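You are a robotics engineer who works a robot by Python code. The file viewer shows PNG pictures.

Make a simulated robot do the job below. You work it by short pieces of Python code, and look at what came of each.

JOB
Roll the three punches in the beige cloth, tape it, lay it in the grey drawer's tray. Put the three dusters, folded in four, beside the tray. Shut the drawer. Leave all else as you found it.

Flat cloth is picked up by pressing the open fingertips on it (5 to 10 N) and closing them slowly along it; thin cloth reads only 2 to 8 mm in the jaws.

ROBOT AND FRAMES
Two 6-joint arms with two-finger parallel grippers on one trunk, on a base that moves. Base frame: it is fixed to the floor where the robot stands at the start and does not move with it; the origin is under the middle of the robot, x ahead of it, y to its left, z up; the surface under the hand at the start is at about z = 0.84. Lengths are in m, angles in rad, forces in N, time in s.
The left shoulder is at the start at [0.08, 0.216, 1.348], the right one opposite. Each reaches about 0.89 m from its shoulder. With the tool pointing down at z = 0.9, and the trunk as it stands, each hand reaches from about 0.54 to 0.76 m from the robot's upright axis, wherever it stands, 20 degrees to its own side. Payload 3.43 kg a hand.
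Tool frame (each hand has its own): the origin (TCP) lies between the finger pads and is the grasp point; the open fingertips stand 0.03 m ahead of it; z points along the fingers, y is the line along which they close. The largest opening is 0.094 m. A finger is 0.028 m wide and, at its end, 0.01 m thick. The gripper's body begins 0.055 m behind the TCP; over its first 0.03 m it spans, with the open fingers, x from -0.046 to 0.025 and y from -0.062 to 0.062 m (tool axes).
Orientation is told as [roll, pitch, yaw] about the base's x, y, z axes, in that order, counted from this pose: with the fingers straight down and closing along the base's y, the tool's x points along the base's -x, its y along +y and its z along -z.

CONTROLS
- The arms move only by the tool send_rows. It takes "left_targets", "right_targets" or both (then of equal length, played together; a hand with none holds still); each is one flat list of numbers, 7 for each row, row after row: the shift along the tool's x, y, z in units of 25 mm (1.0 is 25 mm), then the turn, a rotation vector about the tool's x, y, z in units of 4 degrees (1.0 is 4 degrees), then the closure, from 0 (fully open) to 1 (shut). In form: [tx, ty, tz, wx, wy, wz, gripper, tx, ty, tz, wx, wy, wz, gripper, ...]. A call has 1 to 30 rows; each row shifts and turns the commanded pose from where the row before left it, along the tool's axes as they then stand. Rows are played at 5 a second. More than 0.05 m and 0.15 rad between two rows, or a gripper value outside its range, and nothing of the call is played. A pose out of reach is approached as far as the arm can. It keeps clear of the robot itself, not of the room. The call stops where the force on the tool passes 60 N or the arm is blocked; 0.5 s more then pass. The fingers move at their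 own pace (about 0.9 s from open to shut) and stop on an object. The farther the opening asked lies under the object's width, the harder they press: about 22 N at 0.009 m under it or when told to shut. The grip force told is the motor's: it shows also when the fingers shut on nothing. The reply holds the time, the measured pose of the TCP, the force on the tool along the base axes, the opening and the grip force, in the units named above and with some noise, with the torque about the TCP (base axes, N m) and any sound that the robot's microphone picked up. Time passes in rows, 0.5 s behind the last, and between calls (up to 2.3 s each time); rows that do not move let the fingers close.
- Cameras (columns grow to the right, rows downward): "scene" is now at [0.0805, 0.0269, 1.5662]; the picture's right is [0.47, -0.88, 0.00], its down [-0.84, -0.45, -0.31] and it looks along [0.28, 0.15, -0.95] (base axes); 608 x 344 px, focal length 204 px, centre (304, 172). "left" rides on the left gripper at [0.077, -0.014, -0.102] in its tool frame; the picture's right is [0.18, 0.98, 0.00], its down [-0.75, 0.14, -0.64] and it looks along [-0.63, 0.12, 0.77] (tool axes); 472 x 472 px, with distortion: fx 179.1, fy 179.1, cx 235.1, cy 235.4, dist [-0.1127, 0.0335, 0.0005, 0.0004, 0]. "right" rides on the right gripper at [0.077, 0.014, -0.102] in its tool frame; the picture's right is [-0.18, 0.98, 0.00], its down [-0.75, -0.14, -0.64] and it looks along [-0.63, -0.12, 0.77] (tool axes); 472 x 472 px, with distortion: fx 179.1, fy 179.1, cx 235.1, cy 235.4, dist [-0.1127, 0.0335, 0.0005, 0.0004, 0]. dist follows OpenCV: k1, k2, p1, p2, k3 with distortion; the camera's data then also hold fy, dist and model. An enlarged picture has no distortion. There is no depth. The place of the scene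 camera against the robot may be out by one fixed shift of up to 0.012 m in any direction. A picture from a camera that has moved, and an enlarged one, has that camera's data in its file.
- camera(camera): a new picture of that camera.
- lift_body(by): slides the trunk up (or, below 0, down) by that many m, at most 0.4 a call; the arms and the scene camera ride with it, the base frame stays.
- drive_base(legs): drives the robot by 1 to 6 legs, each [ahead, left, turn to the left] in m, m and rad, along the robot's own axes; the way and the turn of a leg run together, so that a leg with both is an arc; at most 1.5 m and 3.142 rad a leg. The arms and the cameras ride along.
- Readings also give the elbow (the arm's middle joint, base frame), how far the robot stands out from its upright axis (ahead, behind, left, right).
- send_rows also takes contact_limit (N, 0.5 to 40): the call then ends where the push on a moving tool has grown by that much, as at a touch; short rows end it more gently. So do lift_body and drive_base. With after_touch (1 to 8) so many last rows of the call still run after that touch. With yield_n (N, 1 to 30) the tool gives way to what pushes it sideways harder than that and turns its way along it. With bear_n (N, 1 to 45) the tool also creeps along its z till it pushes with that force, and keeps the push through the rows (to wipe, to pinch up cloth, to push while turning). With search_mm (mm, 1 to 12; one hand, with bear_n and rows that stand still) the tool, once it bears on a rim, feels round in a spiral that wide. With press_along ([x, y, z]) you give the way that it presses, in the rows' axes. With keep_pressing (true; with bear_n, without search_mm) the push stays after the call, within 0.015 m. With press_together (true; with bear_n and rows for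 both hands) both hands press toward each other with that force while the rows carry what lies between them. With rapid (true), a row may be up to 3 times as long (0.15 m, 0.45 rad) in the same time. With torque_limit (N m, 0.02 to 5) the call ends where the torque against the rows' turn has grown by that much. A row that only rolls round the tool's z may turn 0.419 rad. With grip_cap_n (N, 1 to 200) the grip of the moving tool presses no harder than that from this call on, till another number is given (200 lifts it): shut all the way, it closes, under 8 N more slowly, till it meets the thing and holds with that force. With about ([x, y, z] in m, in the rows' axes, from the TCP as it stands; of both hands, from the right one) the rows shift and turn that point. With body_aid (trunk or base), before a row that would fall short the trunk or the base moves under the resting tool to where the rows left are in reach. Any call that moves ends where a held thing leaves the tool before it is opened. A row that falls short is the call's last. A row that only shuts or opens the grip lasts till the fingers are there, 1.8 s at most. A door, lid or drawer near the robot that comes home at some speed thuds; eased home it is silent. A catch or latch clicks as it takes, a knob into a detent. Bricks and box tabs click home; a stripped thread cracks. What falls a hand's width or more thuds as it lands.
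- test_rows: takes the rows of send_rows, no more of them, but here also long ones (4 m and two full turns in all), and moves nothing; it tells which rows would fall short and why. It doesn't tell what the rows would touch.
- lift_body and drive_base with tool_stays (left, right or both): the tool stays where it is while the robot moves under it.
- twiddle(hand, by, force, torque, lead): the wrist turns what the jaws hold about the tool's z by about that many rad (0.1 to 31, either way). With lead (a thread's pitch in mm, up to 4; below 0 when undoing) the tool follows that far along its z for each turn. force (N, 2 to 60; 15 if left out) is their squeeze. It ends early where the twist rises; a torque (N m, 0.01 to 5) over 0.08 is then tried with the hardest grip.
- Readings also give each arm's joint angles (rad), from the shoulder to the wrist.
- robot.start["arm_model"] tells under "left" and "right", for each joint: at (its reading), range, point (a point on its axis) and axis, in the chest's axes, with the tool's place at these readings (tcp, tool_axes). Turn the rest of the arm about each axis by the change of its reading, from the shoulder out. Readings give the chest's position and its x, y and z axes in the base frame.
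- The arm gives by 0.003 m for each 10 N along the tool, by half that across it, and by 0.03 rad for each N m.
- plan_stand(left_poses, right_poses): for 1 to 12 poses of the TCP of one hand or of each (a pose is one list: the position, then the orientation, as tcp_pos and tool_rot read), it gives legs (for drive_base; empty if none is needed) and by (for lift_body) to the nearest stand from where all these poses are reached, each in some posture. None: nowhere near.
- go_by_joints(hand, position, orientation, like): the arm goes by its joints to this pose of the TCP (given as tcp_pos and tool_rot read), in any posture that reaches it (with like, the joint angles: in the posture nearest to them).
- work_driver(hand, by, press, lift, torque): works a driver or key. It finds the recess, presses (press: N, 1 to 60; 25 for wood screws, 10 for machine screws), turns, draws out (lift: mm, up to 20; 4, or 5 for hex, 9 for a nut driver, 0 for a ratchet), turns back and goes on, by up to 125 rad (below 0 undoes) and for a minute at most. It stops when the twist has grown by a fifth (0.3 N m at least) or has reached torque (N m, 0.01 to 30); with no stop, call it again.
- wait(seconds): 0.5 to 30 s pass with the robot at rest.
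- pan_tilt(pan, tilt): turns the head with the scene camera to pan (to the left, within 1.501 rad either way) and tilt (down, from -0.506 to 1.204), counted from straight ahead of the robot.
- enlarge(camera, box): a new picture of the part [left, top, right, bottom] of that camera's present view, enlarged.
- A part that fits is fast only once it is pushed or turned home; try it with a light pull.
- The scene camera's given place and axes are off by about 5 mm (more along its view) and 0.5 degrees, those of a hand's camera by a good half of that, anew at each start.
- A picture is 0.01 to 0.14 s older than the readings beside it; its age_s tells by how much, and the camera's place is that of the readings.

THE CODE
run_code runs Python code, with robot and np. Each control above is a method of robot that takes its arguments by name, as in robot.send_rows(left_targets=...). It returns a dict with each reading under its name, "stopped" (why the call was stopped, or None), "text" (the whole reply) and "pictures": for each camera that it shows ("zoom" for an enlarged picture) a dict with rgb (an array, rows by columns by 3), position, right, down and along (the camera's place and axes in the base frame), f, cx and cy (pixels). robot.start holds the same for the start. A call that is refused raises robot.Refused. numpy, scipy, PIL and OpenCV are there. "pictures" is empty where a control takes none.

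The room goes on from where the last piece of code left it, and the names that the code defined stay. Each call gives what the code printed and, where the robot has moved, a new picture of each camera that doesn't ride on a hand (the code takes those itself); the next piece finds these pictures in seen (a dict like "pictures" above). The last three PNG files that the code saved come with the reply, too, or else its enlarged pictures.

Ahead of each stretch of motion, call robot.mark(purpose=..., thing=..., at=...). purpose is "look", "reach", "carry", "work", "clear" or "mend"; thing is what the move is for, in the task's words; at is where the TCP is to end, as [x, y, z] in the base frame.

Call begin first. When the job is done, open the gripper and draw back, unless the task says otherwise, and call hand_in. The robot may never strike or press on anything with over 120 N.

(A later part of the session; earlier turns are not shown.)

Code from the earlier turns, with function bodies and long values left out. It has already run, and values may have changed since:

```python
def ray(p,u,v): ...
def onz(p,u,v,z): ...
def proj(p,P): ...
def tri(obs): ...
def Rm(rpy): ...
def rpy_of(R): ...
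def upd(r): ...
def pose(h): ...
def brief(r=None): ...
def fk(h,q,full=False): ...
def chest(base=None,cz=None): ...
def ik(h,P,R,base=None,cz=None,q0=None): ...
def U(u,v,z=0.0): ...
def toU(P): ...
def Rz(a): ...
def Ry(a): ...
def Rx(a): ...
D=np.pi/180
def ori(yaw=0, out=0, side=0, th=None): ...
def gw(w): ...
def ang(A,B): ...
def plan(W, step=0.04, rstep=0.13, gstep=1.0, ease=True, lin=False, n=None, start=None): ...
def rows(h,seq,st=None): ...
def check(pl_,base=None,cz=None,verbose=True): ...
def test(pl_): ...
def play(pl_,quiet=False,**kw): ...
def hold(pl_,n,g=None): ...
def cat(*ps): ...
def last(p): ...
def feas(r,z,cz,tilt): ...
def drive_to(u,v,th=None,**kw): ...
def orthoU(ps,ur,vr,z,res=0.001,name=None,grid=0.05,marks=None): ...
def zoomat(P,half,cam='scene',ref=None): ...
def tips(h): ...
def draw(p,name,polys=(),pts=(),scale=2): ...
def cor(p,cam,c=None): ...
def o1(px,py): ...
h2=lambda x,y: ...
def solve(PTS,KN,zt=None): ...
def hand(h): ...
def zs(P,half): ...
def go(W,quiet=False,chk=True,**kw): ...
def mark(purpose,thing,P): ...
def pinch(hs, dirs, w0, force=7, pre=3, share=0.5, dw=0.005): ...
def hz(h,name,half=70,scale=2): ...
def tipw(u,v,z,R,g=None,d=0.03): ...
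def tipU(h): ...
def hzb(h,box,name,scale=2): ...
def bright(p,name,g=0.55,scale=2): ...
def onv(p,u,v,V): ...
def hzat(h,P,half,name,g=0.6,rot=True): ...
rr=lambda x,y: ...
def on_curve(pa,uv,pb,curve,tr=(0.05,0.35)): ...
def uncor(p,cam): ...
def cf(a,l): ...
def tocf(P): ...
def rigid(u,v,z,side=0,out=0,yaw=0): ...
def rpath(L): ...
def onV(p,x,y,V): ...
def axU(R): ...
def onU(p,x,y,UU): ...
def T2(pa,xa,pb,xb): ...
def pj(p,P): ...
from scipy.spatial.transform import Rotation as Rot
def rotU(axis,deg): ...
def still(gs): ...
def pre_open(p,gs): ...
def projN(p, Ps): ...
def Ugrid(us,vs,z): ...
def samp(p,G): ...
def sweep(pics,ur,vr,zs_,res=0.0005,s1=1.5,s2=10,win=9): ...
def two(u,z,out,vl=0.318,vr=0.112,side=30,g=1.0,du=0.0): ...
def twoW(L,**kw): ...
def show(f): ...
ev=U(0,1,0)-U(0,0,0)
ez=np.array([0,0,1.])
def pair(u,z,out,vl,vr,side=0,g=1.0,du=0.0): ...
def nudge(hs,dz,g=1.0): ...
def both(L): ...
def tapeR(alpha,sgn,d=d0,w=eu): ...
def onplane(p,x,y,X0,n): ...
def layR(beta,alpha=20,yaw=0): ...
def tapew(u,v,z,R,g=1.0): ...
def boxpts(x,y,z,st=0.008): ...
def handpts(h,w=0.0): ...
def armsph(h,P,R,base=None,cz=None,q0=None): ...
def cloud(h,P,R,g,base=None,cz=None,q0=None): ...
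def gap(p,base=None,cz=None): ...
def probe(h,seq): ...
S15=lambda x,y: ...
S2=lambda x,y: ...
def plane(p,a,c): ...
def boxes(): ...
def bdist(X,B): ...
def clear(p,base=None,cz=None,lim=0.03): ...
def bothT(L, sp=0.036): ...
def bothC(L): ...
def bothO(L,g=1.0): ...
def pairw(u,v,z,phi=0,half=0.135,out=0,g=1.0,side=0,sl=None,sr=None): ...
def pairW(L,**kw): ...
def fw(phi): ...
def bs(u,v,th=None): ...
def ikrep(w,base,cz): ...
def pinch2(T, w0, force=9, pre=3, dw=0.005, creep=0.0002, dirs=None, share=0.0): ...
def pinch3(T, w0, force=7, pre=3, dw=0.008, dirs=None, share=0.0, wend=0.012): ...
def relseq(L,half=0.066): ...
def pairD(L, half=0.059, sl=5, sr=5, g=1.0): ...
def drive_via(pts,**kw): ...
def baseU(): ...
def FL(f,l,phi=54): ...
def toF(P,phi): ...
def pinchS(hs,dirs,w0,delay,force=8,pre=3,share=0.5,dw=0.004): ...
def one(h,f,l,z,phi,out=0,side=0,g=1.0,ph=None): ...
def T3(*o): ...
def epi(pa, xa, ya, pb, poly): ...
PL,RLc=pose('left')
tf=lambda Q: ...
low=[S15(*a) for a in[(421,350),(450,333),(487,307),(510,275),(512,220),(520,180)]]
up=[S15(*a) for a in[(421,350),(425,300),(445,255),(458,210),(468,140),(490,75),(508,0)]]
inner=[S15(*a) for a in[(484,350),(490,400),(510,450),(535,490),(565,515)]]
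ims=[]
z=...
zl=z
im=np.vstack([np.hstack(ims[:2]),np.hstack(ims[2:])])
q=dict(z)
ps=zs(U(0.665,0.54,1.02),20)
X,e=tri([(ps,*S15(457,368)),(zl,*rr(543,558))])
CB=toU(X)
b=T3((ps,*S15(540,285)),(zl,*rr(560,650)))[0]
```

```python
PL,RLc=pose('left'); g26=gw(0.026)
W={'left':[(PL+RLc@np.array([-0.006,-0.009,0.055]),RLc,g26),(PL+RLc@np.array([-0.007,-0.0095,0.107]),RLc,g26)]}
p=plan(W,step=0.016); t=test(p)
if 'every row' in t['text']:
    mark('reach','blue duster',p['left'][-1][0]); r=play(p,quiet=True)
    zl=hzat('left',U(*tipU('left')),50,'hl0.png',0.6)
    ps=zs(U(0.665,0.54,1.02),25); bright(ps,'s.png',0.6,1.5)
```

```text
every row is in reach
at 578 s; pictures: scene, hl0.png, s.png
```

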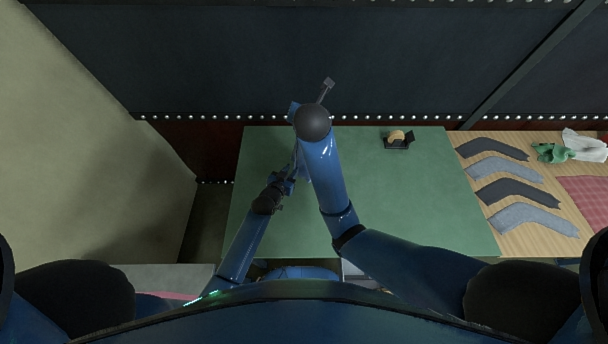

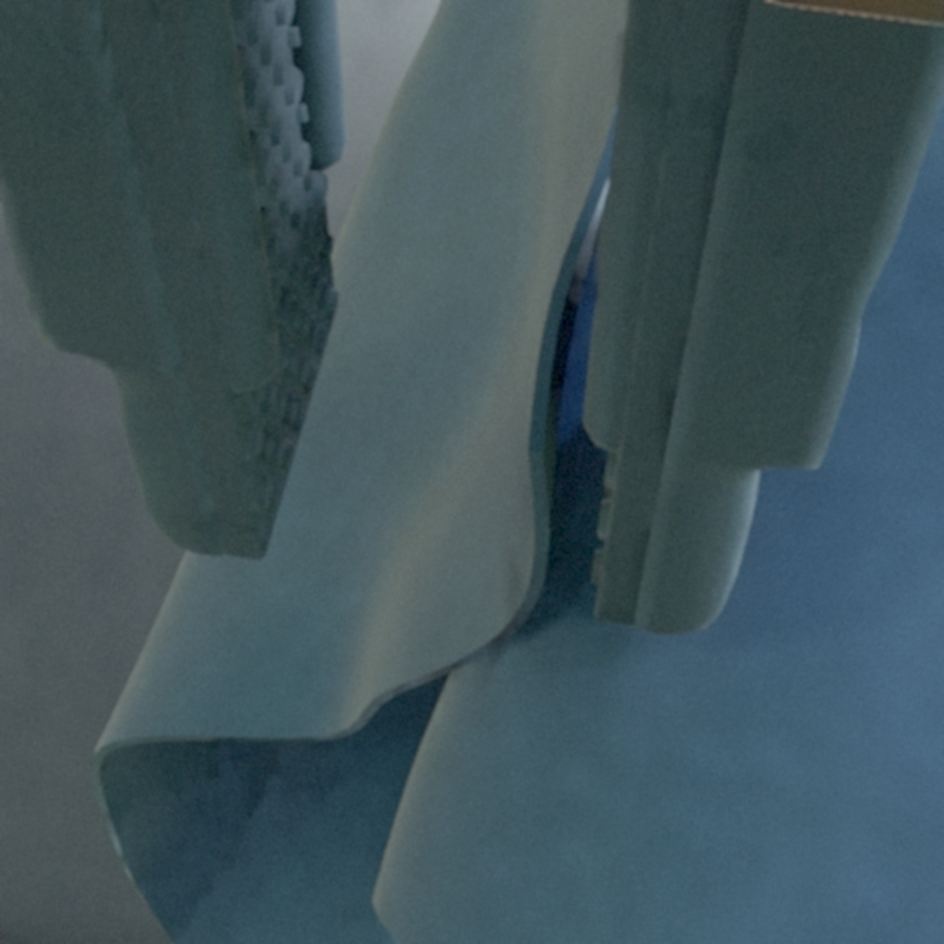

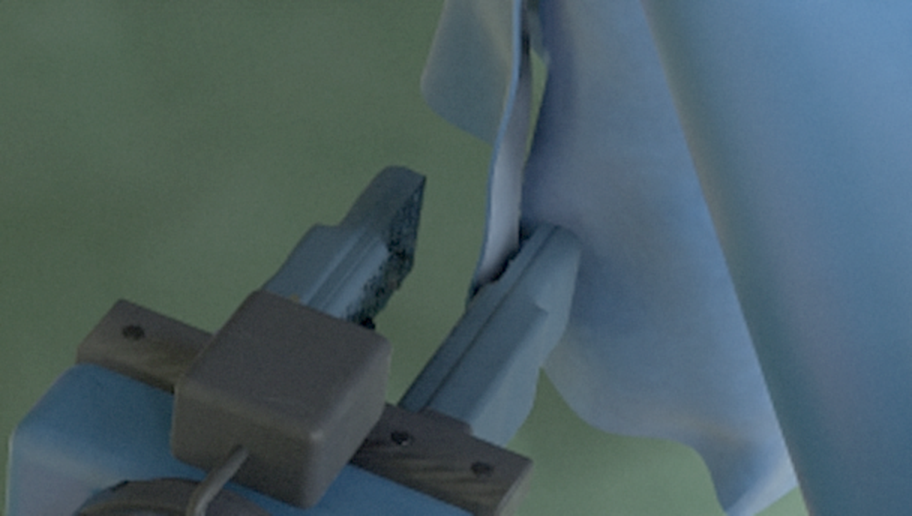

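```python
mark('work','blue duster',pose('left')[0])
r=play(hold(still({'left':1.0}),1),grip_cap_n=200)
zl=hzat('left',U(*tipU('left')),60,'hl0.png',0.6)
ps=zs(U(0.665,0.54,1.02),25); bright(ps,'s.png',0.6,1.5)
print(tipU('left'),tipU('right'),np.linalg.norm(np.array(tipU('left'))-tipU('right')))
```

```text
t=578.7 stop=None base=[0.067, 0.5071, 0.14] chestz=1.5014
 left: p=[0.5715, 0.6223, 1.0293] rot=[-0.002, -1.185, -0.269] F=[3.1, 5.2, -1.7] w=0.002 g=22.0 q=[-0.351, -0.223, 0.0, 1.805, 0.133, -0.4, -0.141]
 right: p=[0.62, 0.5762, 1.2897] rot=[-0.433, 0.782, 2.78] F=[-4.5, 1.1, -1.8] w=0.0024 g=22.4 q=[-0.555, 0.374, 0.0, 2.182, -0.36, -1.731, -2.485]
  | left joints allow a turn about the tool's z of: [2.793, -3.142]
[0.676 0.529 1.018] [0.715 0.489 1.27 ] 0.258399202527567
at 580 s; pictures: scene, hl0.png, s.png
```

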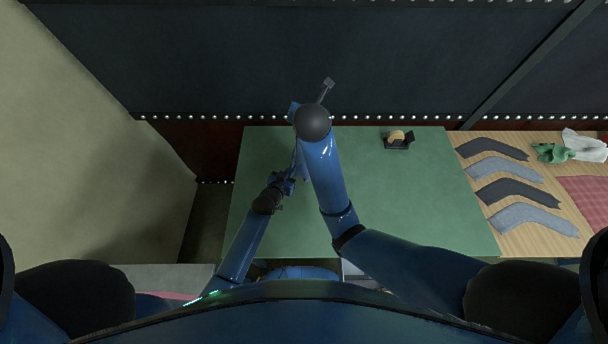

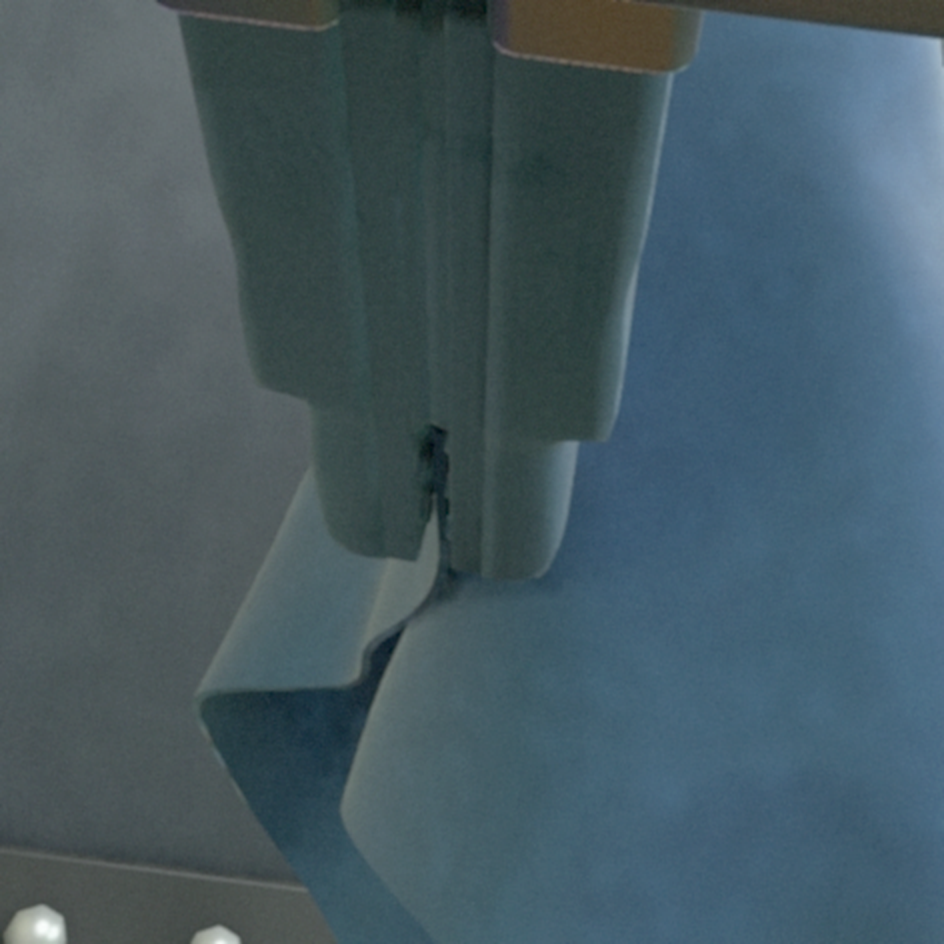

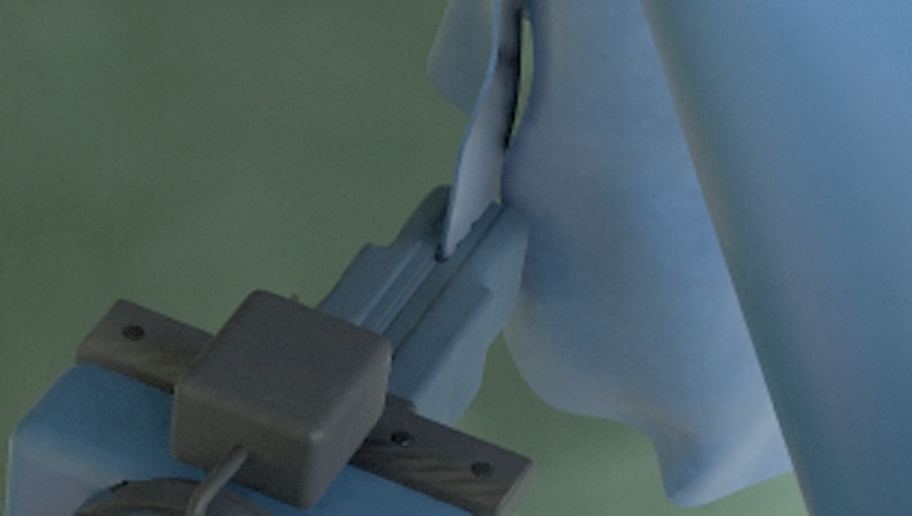

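```python
def sph(P,th,ps_,d): return (P[0]+d*np.sin(th*D)*np.cos(ps_*D),P[1]+d*np.sin(th*D)*np.sin(ps_*D),P[2]-d*np.cos(th*D))
def RLp(phi,out,side=0): return pairw(0,0,0,phi,0,out,1,side)['left'][1]
def RRp(phi,out,side=0): return rotU('z',phi)@Rot.from_rotvec(-ev*out*D).as_matrix()@ori(180,0,side)
PR_=[(0.68,0.425,1.262),(0.62,0.355,1.222),(0.565,0.305,1.16)]
W={'right':[tipw(*PR_[0],rotU('z',-5)@ori(163,50,0),1.0),tipw(*PR_[1],rotU('z',-27)@ori(172,50,0),1.0),tipw(*PR_[2],RRp(-50,48,8),1.0)],
   'left':[tipw(*sph(PR_[0],35,100,0.25),rotU('z',-45)@ori(-22,62,0),1.0),tipw(*sph(PR_[1],62,63,0.247),rotU('z',-58)@ori(-52,50,0),1.0),tipw(*sph(PR_[2],88,40,0.245),RLp(-50,36,5),1.0)]}
p=plan(W,step=0.025,rstep=0.1); check(p); gap(p); t=test(p)
tp=lambda w:w[0]+w[1][:,2]*0.03
print([round(float(np.linalg.norm(tp(a)-tp(b))),3) for a,b in zip(p['left'],p['right'])])
```

```text
right 21 rows; worst 0.0 qmin [-0.57 -0.13  0.    2.19 -0.83 -1.85 -2.53] qmax [-0.51  0.37  0.    2.42 -0.36 -1.73 -2.17] elbow zmin 1.137
left 21 rows; worst 0.0 qmin [-0.31 -0.24  0.    1.68  0.29 -1.66 -2.06] qmax [ 0.02  0.48  0.    1.95  0.82 -0.43 -0.35] elbow zmin 1.137
gap hand-hand 0.159 hand-arm 0.142 arm-arm 0.140 | lowest L 0.973 R 1.149 rows [20 20 20  0 20]
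every row is in reach
[0.257, 0.256, 0.255, 0.254, 0.253, 0.252, 0.25, 0.248, 0.244, 0.241, 0.239, 0.239, 0.241, 0.245, 0.249, 0.25, 0.249, 0.247, 0.245, 0.245, 0.245]
at 580 s; pictures: scene
```

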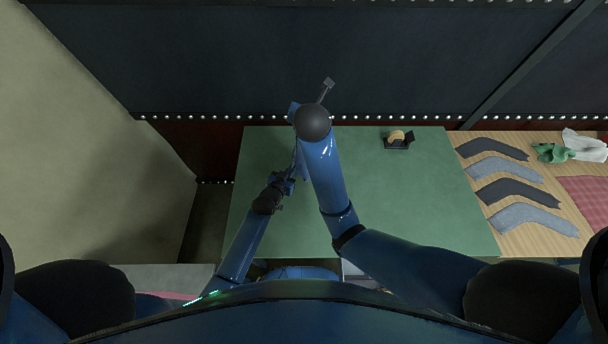

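```python
PR_=[(0.68,0.425,1.268),(0.62,0.355,1.243),(0.565,0.305,1.165)]
W={'right':[tipw(*PR_[0],rotU('z',-5)@ori(163,50,0),1.0),tipw(*PR_[1],rotU('z',-27)@ori(172,52,0),1.0),tipw(*PR_[2],RRp(-50,48,8),1.0)],
   'left':[tipw(*sph(PR_[0],35,100,0.248),rotU('z',-45)@ori(-22,62,0),1.0),tipw(*sph(PR_[1],62,63,0.244),rotU('z',-58)@ori(-52,50,0),1.0),tipw(*sph(PR_[2],87,40,0.243),RLp(-50,36,5),1.0)]}
p=plan(W,step=0.025,rstep=0.1); check(p); t=test(p)
if 'every row' in t['text']:
    mark('work','blue duster',p['left'][-1][0]); r=play(p)
    ps=zs(U(0.66,0.38,1.02),75); bright(ps,'s.png',0.7,1.5)
    pr=hand('right'); bright(pr,'hr.png',0.7); pl=hand('left'); bright(pl,'hl.png',0.7)
```

```text
right 21 rows; worst 0.0 qmin [-0.59 -0.12  0.    2.19 -0.84 -1.88 -2.54] qmax [-0.51  0.37  0.    2.44 -0.36 -1.73 -2.18] elbow zmin 1.137
left 21 rows; worst 0.0 qmin [-0.31 -0.24  0.    1.69  0.29 -1.66 -2.05] qmax [ 0.01  0.47  0.    1.98  0.81 -0.43 -0.35] elbow zmin 1.137
every row is in reach
t=584.8 stop=None base=[0.067, 0.5071, 0.14] chestz=1.5014
 left: p=[0.6706, 0.5707, 1.1771] rot=[0.634, -0.07, -2.354] F=[2.3, 2.7, -2.6] w=0.002 g=21.6 q=[-0.276, 0.459, 0.0, 1.712, 0.414, -1.662, -2.046]
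 right: p=[0.5001, 0.3896, 1.1844] rot=[-0.14, 0.839, 2.402] F=[-0.2, 2.5, -0.9] w=0.0024 g=21.8 q=[-0.583, -0.129, 0.0, 2.424, -0.841, -1.847, -2.178]
  | left joints allow a turn about the tool's z of: [0.873, -5.061]
  | right joints allow a turn about the tool's z of: [5.061, -0.698]
at 586 s; pictures: scene, s.png, hr.png, hl.png
```

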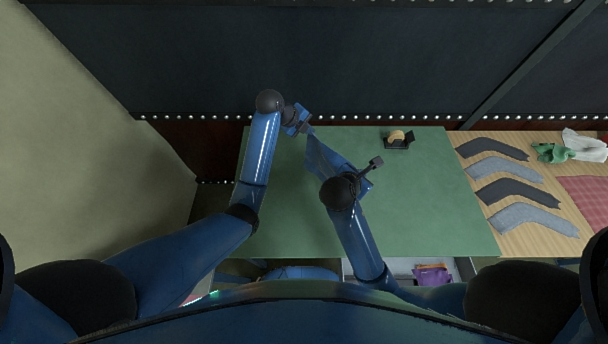

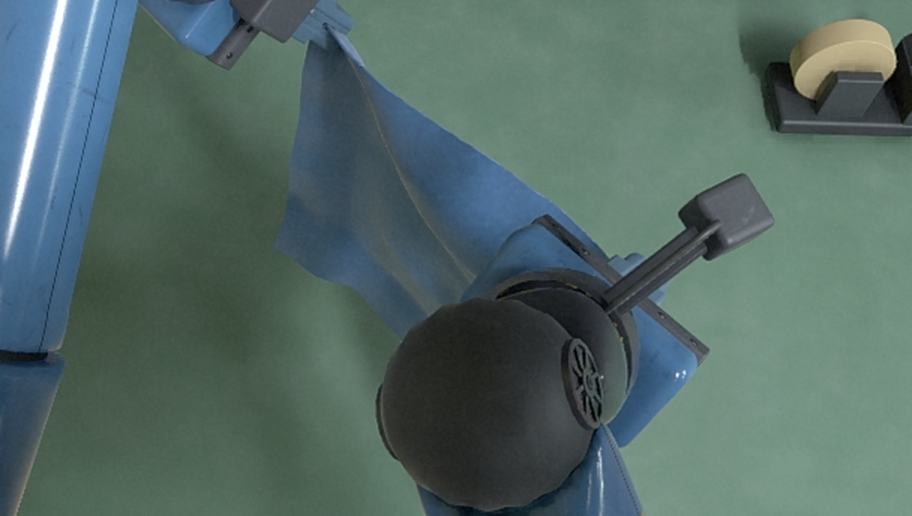

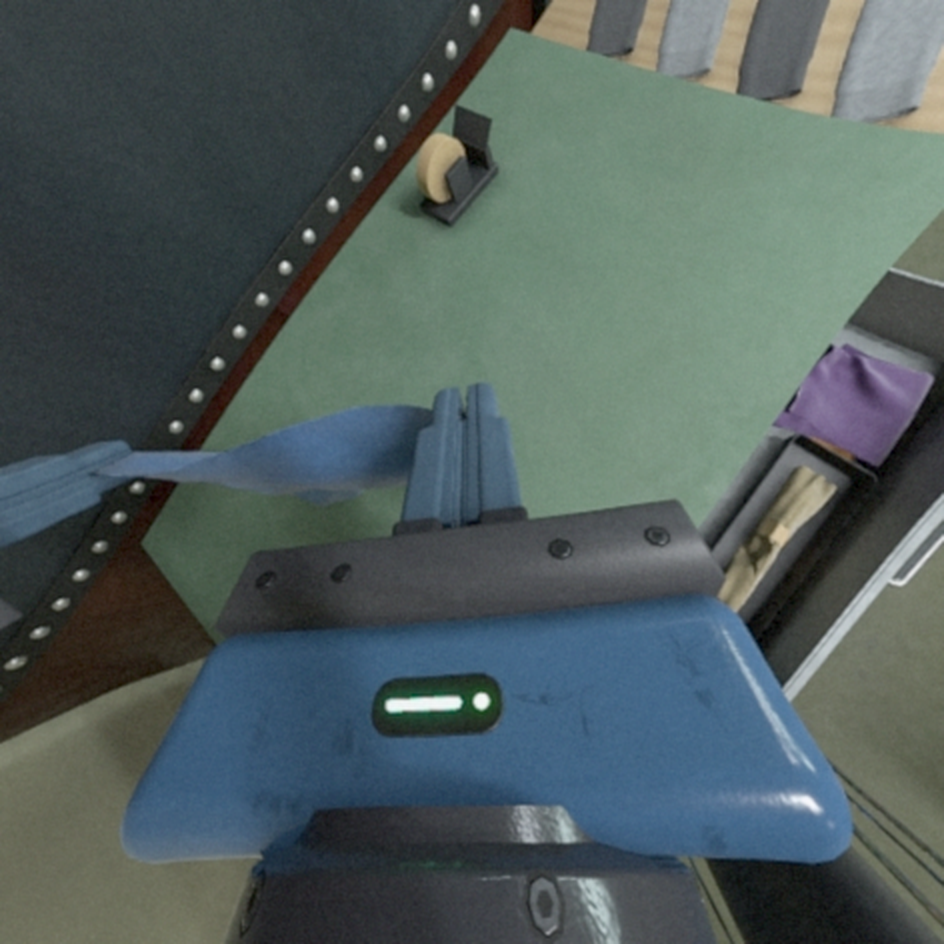

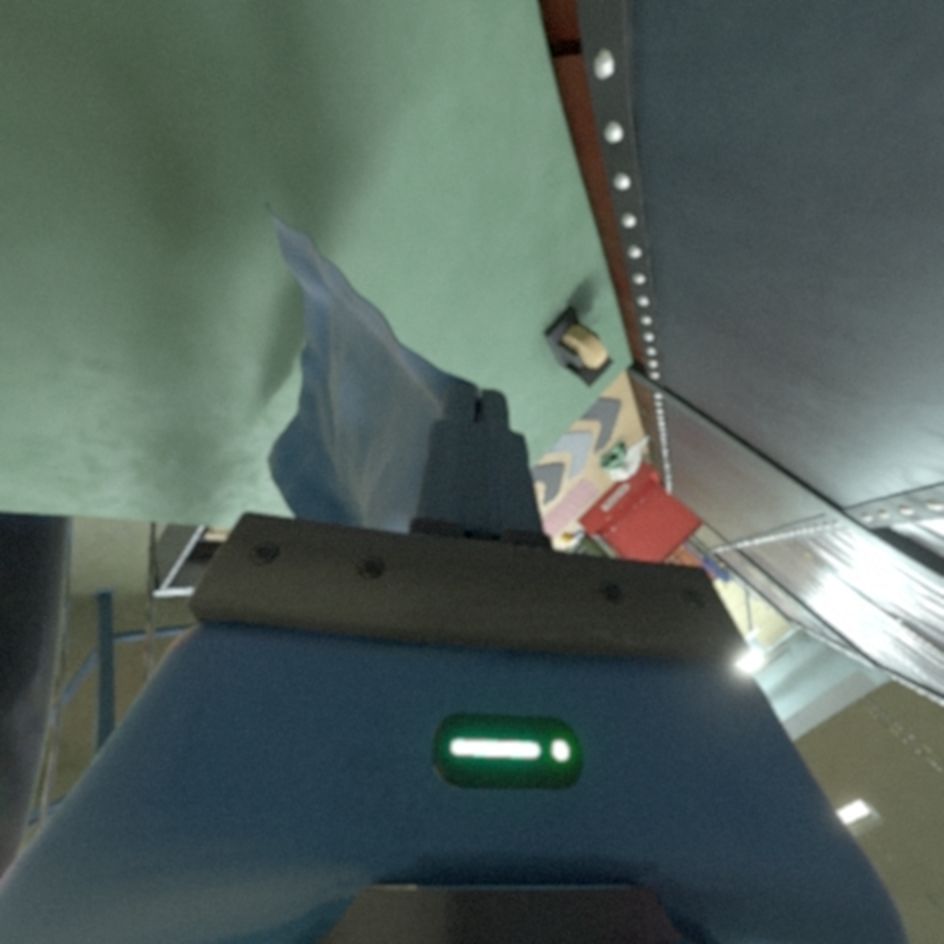

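```python
z=cor(robot.enlarge(camera='left',box=[110,90,290,270])['pictures']['zoom'],'left'); q=dict(z); q['rgb']=np.rot90(np.asarray(z['rgb']),2); bright(q,'hl.png',0.6); zl=z
z=cor(robot.enlarge(camera='right',box=[120,150,270,300])['pictures']['zoom'],'right'); bright(z,'hr.png',0.7); zr=z
ps=zs(U(0.68,0.39,1.02),55); bright(ps,'s.png',0.7,1.5)
print(tipU('left'),tipU('right'))
```

```text
[0.751 0.46  1.153] [0.565 0.304 1.165]
at 588 s; pictures: hl.png, hr.png, s.png
```

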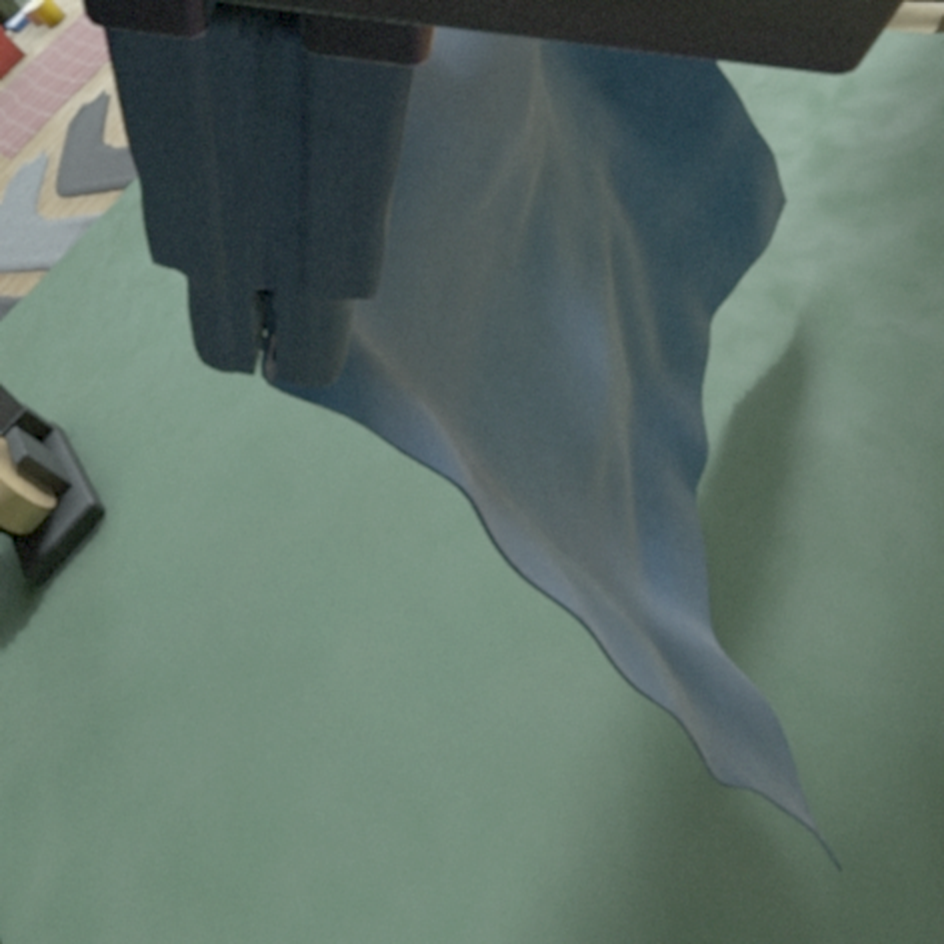

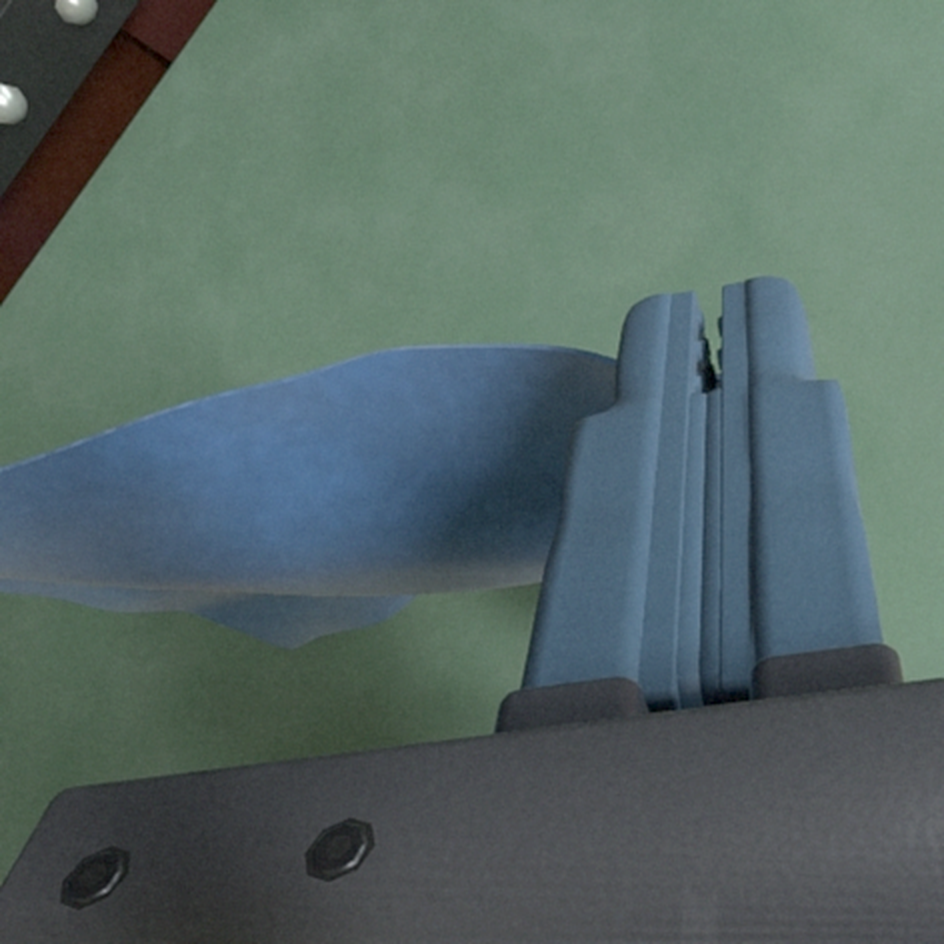

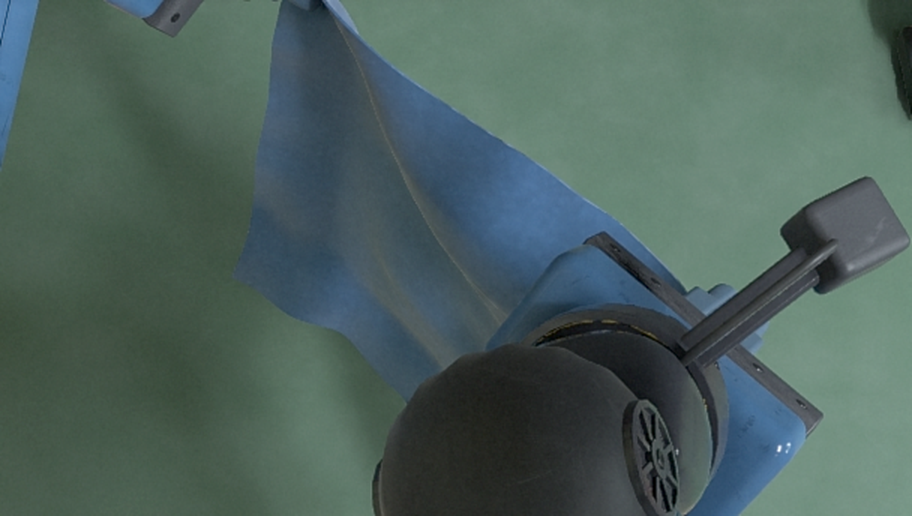

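```python
PH=-50
X,e=tri([(ps,*S15(234,275)),(zl,*rr(842,870))]); print('bottom left',toU(X).round(3),toF(X,PH),e)
print('tips',toF(U(*tipU('left')),PH),toF(U(*tipU('right')),PH))
def pairB(L,g=1.0):
    # rows: f,l,z,phi,half,outL,sideL,outR,sideR,dfR,dzR (frame PH)
    o={'left':[],'right':[]}
    for x in L:
        kw=x[-1] if isinstance(x[-1],dict) else {}
        f,l,z,phi,half,oL,sL,oR,sR,df,dz=x[:11]; u,v=FL(f,l,PH); c=np.array([u,v]); a=np.radians(phi); lv=np.array([-np.sin(a),np.cos(a)]); fv=np.array([np.cos(a),np.sin(a)])
        o['left'].append(tipw(*(c+lv*half),z,RLp(phi,oL,sL),kw.get('gl',g)))
        o['right'].append(tipw(*(c-lv*half+fv*df),z+dz,RRp(phi,oR,sR),kw.get('gr',g)))
    return o
L=[(0.135,0.742,1.125,-50,0.125,33,4,42,4,0.0,0.014),(0.08,0.742,1.09,-50,0.126,28,2,35,-4,0.002,0.014),(0.0,0.742,1.035,-50,0.126,21,0,26,-10,0.006,0.012),(-0.06,0.742,0.975,-50,0.126,14,0,16,-10,0.010,0.008)]
p=plan(pairB(L),step=0.022); check(p); gap(p); t=test(p)
L2=[(-0.01,0.742,0.975,-50,0.126,14,0,14,-8,0.012,0.006),(0.06,0.742,0.935,-50,0.126,15,0,10,-3,0.02,0.004),(0.115,0.742,0.853,-50,0.126,17,0,5,0,0.028,0.0),(0.16,0.742,0.852,-50,0.126,23,0,5,0,-0.01,0.0)]
p2=plan(pairB(L2),start=last(p)); check(p2); gap(p2); t=test(cat(p,p2))
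print([toU(tp(last(q)[h])).round(3) for q in(p,p2) for h in('left','right')])
```

```text
bottom left [0.756 0.493 0.885] [0.108 0.896 0.885] [7.874212416760099e-05, 7.874212416747219e-05]
tips [0.13  0.871 1.153] [0.13  0.629 1.165]
left 14 rows; worst 0.0 qmin [-0.31  0.08  0.    1.62  0.16 -1.71 -2.25] qmax [-0.17  0.47  0.    1.82  0.39 -1.62 -2.05] elbow zmin 1.144
  short right 3 0.0055 [-0.57 -0.1   0.    2.31 -0.73 -2.01 -2.08]
  short right 4 0.0163 [-0.62 -0.12  0.    2.29 -0.71 -2.01 -2.01]
  short right 5 0.0222 [-0.65 -0.14  0.    2.27 -0.68 -2.01 -1.95]
  short right 6 0.0275 [-0.68 -0.15  0.    2.24 -0.64 -2.01 -1.89]
  short right 7 0.0319 [-0.71 -0.16  0.    2.21 -0.6  -2.01 -1.82]
  short right 8 0.0351 [-0.74 -0.16  0.    2.18 -0.55 -2.01 -1.76]
  short right 9 0.0348 [-0.76 -0.16  0.    2.15 -0.49 -2.01 -1.7 ]
  short right 10 0.0313 [-0.78 -0.16  0.    2.12 -0.43 -2.01 -1.65]
  short right 11 0.0263 [-0.8  -0.15  0.    2.08 -0.37 -2.01 -1.6 ]
  short right 12 0.0198 [-0.81 -0.14  0.    2.04 -0.31 -2.01 -1.56]
  short right 13 0.0164 [-0.82 -0.14  0.    2.01 -0.29 -2.01 -1.54]
right 14 rows; worst 0.0351 qmin [-0.82 -0.16  0.    2.01 -0.79 -2.01 -2.19] qmax [-0.49 -0.1   0.    2.41 -0.29 -1.86 -1.54] elbow zmin 1.137
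gap hand-hand 0.118 hand-arm 0.098 arm-arm 0.081 | lowest L 0.973 R 0.977 rows [11 10 13 13 13]
right hand would fall short: row 4, 5, 6, 7, 8, 9 (row 4: joint 5 at its end (1 is at the shoulder); short by 0.007 m and 0.017 rad; no clear posture reaches the last pose from here; it does with the base 0.0 m ahead and 0.1 to the left; it does with the tool turned by [0.192, -0.175, 0.07] rad about the base axes; with body_aid the robot looks for a place from which the rows are in reach)
  short left 8 0.0044 [-0.4   0.79  0.    0.22  0.3  -0.66 -2.25]
left 9 rows; worst 0.0044 qmin [-0.4   0.13  0.    0.22  0.14 -1.67 -2.25] qmax [-0.2   0.79  0.    1.74  0.3  -0.66 -2.12] elbow zmin 1.147
  short right 0 0.0107 [-0.74 -0.13  0.    2.02 -0.29 -2.01 -1.61]
right 9 rows; worst 0.0107 qmin [-0.74 -0.14  0.    1.56 -0.29 -2.01 -2.21] qmax [-0.05 -0.03  0.    2.03 -0.07 -1.47 -1.61] elbow zmin 1.137
gap hand-hand 0.120 hand-arm 0.105 arm-arm 0.085 | lowest L 0.848 R 0.851 rows [0 0 0 8 8]
right hand would fall short: row 4, 5, 6, 7, 8, 9 (row 4: joint 5 at its end (1 is at the shoulder); short by 0.007 m and 0.017 rad; another posture of the arm reaches the last pose; with body_aid the robot looks for a place from which the rows are in reach)
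[array([0.626, 0.604, 0.975]), array([0.44 , 0.434, 0.983]), array([0.768, 0.435, 0.852]), array([0.568, 0.281, 0.852])]
at 588 s; pictures: scene
```

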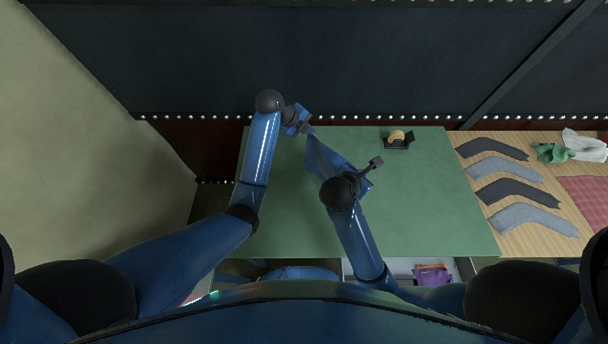

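```python
L=[(0.148,0.742,1.115,-50,0.1245,32,4,44,10,0.0,0.022),(0.085,0.742,1.092,-50,0.126,28,2,38,16,-0.004,0.022),(0.005,0.742,1.048,-50,0.126,22,0,28,21,-0.012,0.019),(-0.052,0.742,0.992,-50,0.126,16,0,18,20,-0.016,0.017),(-0.06,0.742,0.962,-50,0.126,12,0,12,17,-0.014,0.019)]
p=plan(pairB(L),step=0.022); check(p); gap(p); t=test(p)
if 'every row' in t['text']:
    mark('work','blue duster',p['left'][-1][0]); r=play(p)
    ps=zs(U(0.62,0.44,0.86),80); bright(ps,'s.png',0.7,1.5)
    pr=hand('right'); bright(pr,'hr.png',0.7); pl=hand('left'); bright(pl,'hl.png',0.7)
```

```text
left 16 rows; worst 0.0 qmin [-0.33  0.09  0.    1.55  0.13 -1.73 -2.24] qmax [-0.17  0.49  0.    1.86  0.39 -1.59 -2.05] elbow zmin 1.144
right 16 rows; worst 0.0 qmin [-1.01 -0.41  0.    2.24 -0.78 -1.8  -2.19] qmax [-0.43 -0.15  0.    2.48 -0.26 -1.58 -1.39] elbow zmin 1.138
gap hand-hand 0.159 hand-arm 0.124 arm-arm 0.145 | lowest L 0.960 R 0.975 rows [ 0 15  0 15 15]
every row is in reach
t=591.4 stop=None base=[0.067, 0.5071, 0.14] chestz=1.5015
 left: p=[0.5351, 0.6881, 0.9918] rot=[0.208, 0.005, -2.316] F=[0.8, 1.1, 1.3] w=0.002 g=22.1 q=[-0.178, 0.084, 0.0, 1.758, 0.131, -1.677, -2.251]
 right: p=[0.349, 0.5032, 1.0091] rot=[-0.297, 0.209, 2.407] F=[-1.7, 0.6, -0.6] w=0.0024 g=22.0 q=[-0.934, -0.407, 0.0, 2.241, -0.264, -1.585, -1.407]
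  | left joints allow a turn about the tool's z of: [0.698, -5.236]
  | right joints allow a turn about the tool's z of: [4.363, -1.571]
at 592 s; pictures: scene, s.png, hr.png, hl.png
```

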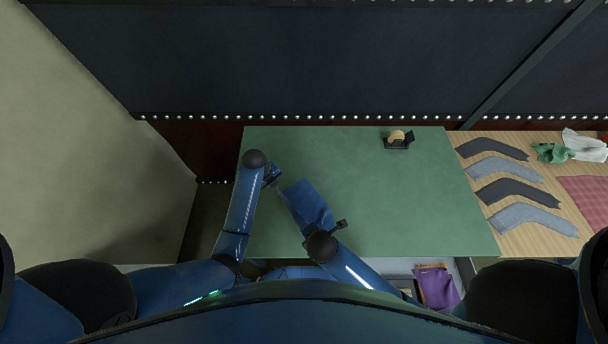

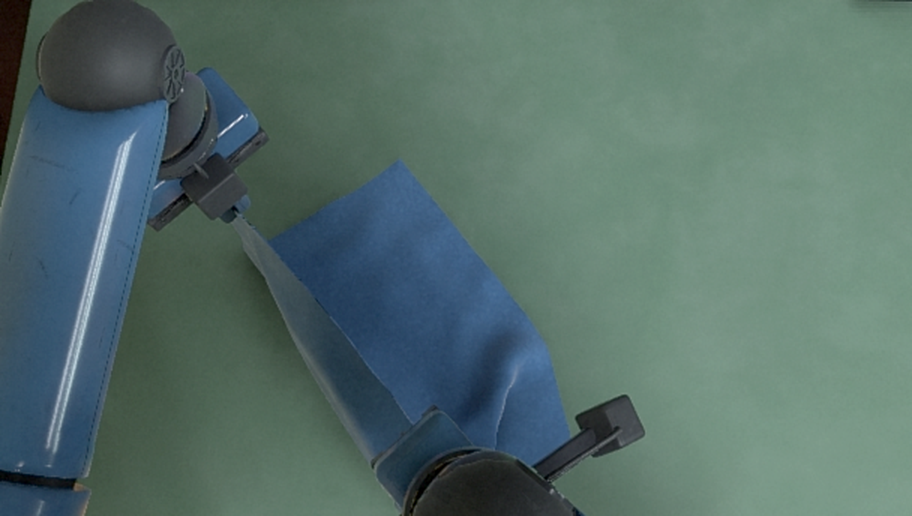

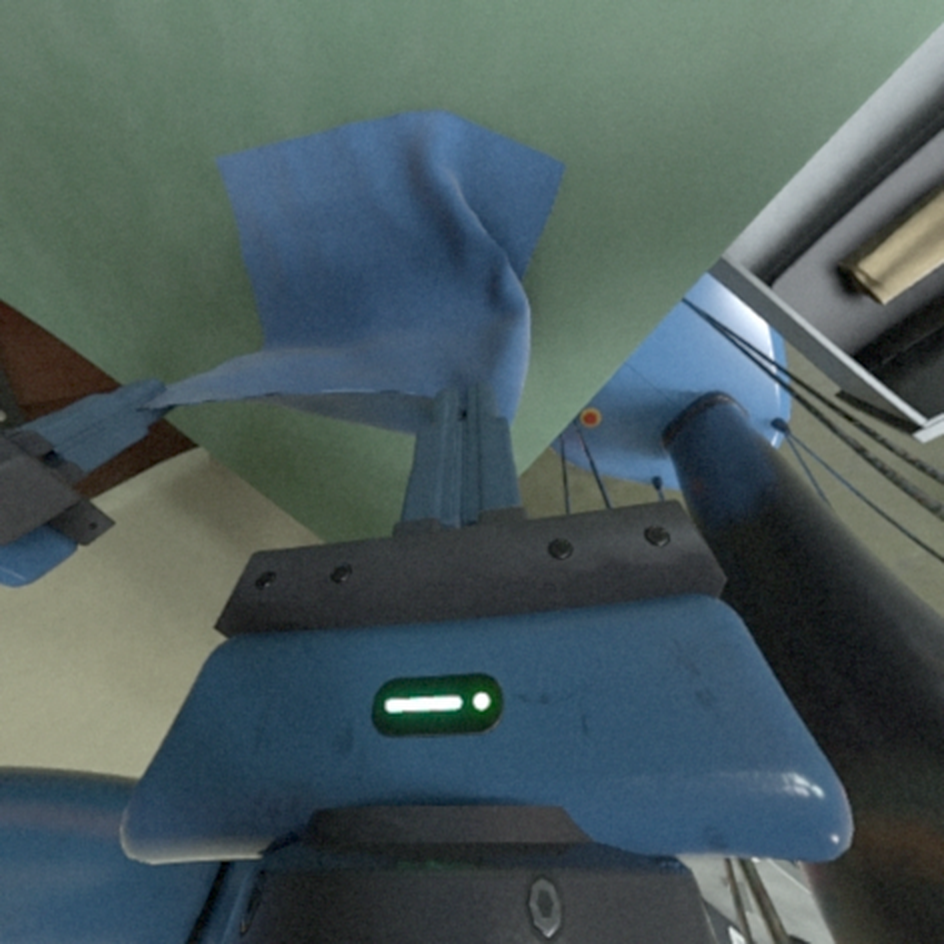

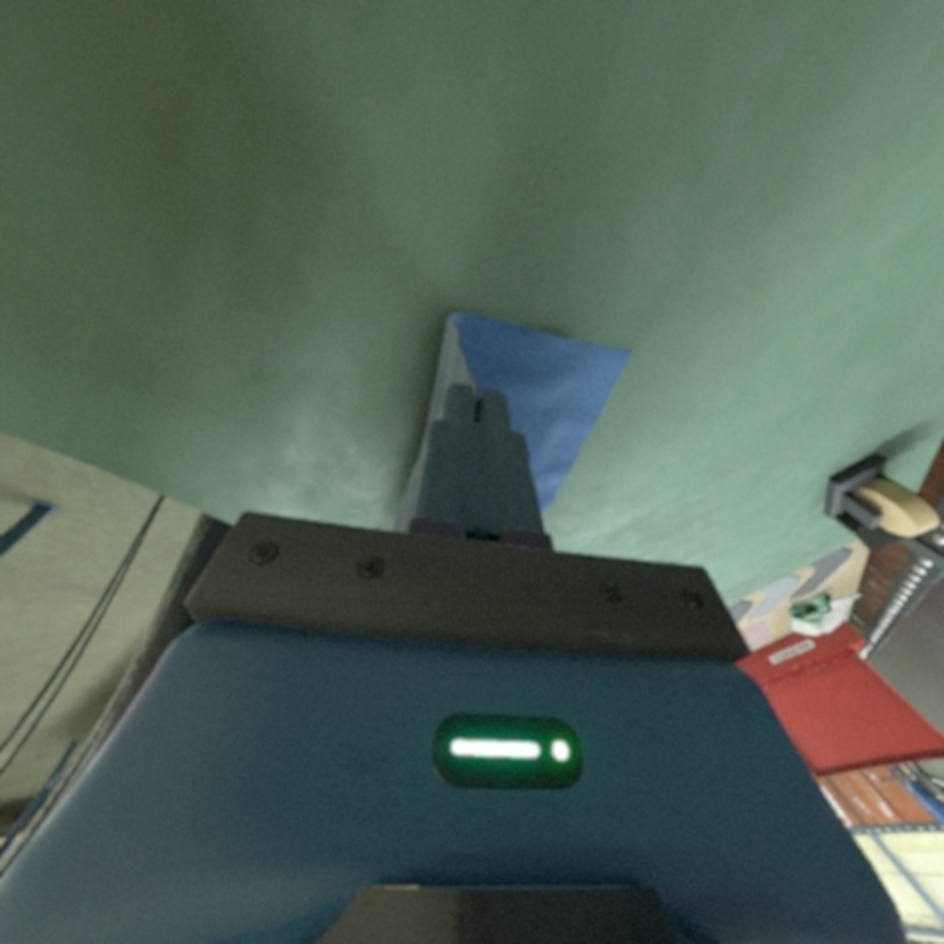

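```python
for n,(x,y),z_ in[('far-left',(217,160),0.841),('far edge',(330,130),0.841),('kink',(440,110),0.845),('far-right',(565,163),0.841),('right edge',(545,222),0.841),('overlap',(521,280),0.842),('left edge',(265,345),0.841)]:
    print(n,toF(onz(pr,*h2(x,y),z_),PH))
print('left cam',toF(onz(pl,*h2(631,351),0.841),PH),toF(onz(pl,*h2(452,314),0.845),PH),'scene',toF(onz(ps,*S15(401,160),0.841),PH),toF(onz(ps,*S15(548,350),0.845),PH))
print('tips',toF(U(*tipU('left')),PH),toF(U(*tipU('right')),PH))
z=cor(robot.enlarge(camera='right',box=[130,45,310,225])['pictures']['zoom'],'right'); bright(z,'hr.png',0.6); zr=z
```

```text
far-left [0.097 0.861 0.841]
far edge [0.09  0.747 0.841]
kink [0.079 0.661 0.845]
far-right [0.038 0.586 0.841]
right edge [0.008 0.599 0.841]
overlap [-0.026  0.617  0.842]
left edge [-0.052  0.878  0.841]
left cam [0.101 0.865 0.841] [-0.05   0.877  0.845] scene [0.102 0.863 0.841] [0.08  0.657 0.845]
tips [-0.061  0.869  0.962] [-0.074  0.616  0.981]
at 592 s; pictures: hr.png
```

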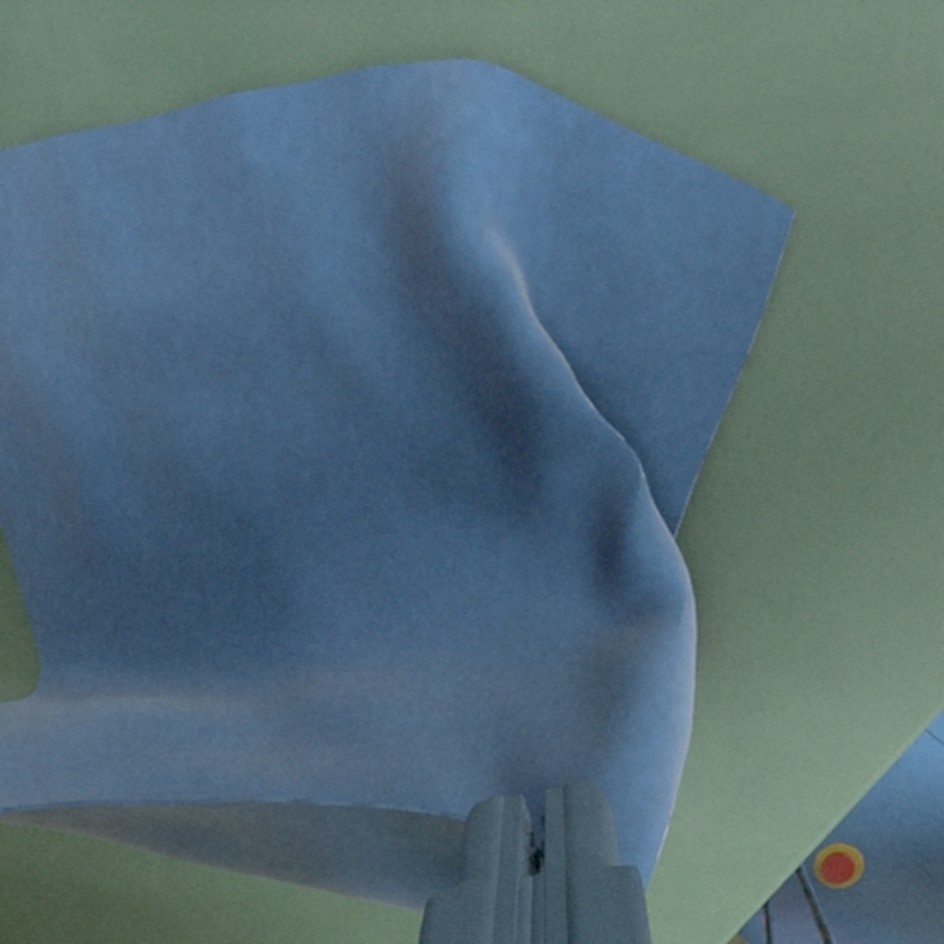

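```python
FLc=U(*FL(0.1005,0.8635,-50),0.841); PH=-55.7
f0,l0,_=toF(FLc,PH); print(f0,l0,'tips rel',toF(U(*tipU('left')),PH)-[f0,l0,0],toF(U(*tipU('right')),PH)-[f0,l0,0])
def wB(fl,ll,zl_,oL,sL,fr,lr,zr_,oR,sR,gl=1.0,gr=1.0,phi=None):
    phi=PH if phi is None else phi
    return (tipw(*FL(f0+fl,l0+ll,PH),zl_,RLp(phi,oL,sL),gl),tipw(*FL(f0+fr,l0+lr,PH),zr_,RRp(phi,oR,sR),gr))
def WB(L): ws=[wB(*x) for x in L]; return {'left':[w[0] for w in ws],'right':[w[1] for w in ws]}
L=[(-0.125,-0.011,0.957,13,0,-0.112,-0.263,0.979,12,13),(-0.075,-0.012,0.928,14,0,-0.050,-0.264,0.942,9,5),(-0.046,-0.012,0.888,16,0,-0.014,-0.264,0.895,5,-5),(-0.036,-0.012,0.853,17,0,0.001,-0.264,0.855,2,-11)]
p=plan(WB(L),step=0.022,rstep=0.1); check(p); gap(p); t=test(p)
print([round(float(np.linalg.norm(tp(a)-tp(b))),3) for a,b in zip(p['left'],p['right'])])
if 'every row' in t['text']:
    mark('work','blue duster',p['left'][-1][0]); r=play(p)
    ps=zs(U(0.62,0.44,0.86),70); bright(ps,'s.png',0.7,1.5)
    zl=hzat('left',U(*tipU('left')),100,'hl.png',0.5); zr=hzat('right',U(*tipU('right')),130,'hr.png',0.5,rot=False)
```

```text
0.0142 0.8692 tips rel [-0.161 -0.01   0.962] [-0.149 -0.264  0.981]
left 11 rows; worst 0.0 qmin [-0.33  0.12  0.    1.    0.14 -1.66 -2.29] qmax [-0.2   0.37  0.    1.71  0.19 -1.14 -2.24] elbow zmin 1.146
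right 11 rows; worst 0.0 qmin [-0.86 -0.39  0.    1.57 -0.25 -1.71 -1.92] qmax [-0.24 -0.05  0.    2.23 -0.1  -1.61 -1.44] elbow zmin 1.137
gap hand-hand 0.119 hand-arm 0.126 arm-arm 0.129 | lowest L 0.850 R 0.853 rows [10  0 10 10 10]
every row is in reach
[0.254, 0.253, 0.253, 0.254, 0.254, 0.254, 0.254, 0.254, 0.254, 0.255, 0.255]
t=595.0 stop=None base=[0.067, 0.5071, 0.14] chestz=1.5014
 left: p=[0.6162, 0.5976, 0.8813] rot=[0.291, 0.0, -2.403] F=[0.1, 1.9, 0.4] w=0.002 g=22.1 q=[-0.332, 0.353, 0.0, 1.028, 0.188, -1.15, -2.264]
 right: p=[0.4637, 0.3984, 0.8838] rot=[0.189, 0.035, 2.304] F=[-0.4, -0.8, 0.5] w=0.0024 g=22.0 q=[-0.25, -0.054, 0.0, 1.576, -0.096, -1.688, -1.92]
  | left joints allow a turn about the tool's z of: [0.698, -5.236]
  | right joints allow a turn about the tool's z of: [4.887, -1.047]
at 595 s; pictures: scene, s.png, hl.png, hr.png
```

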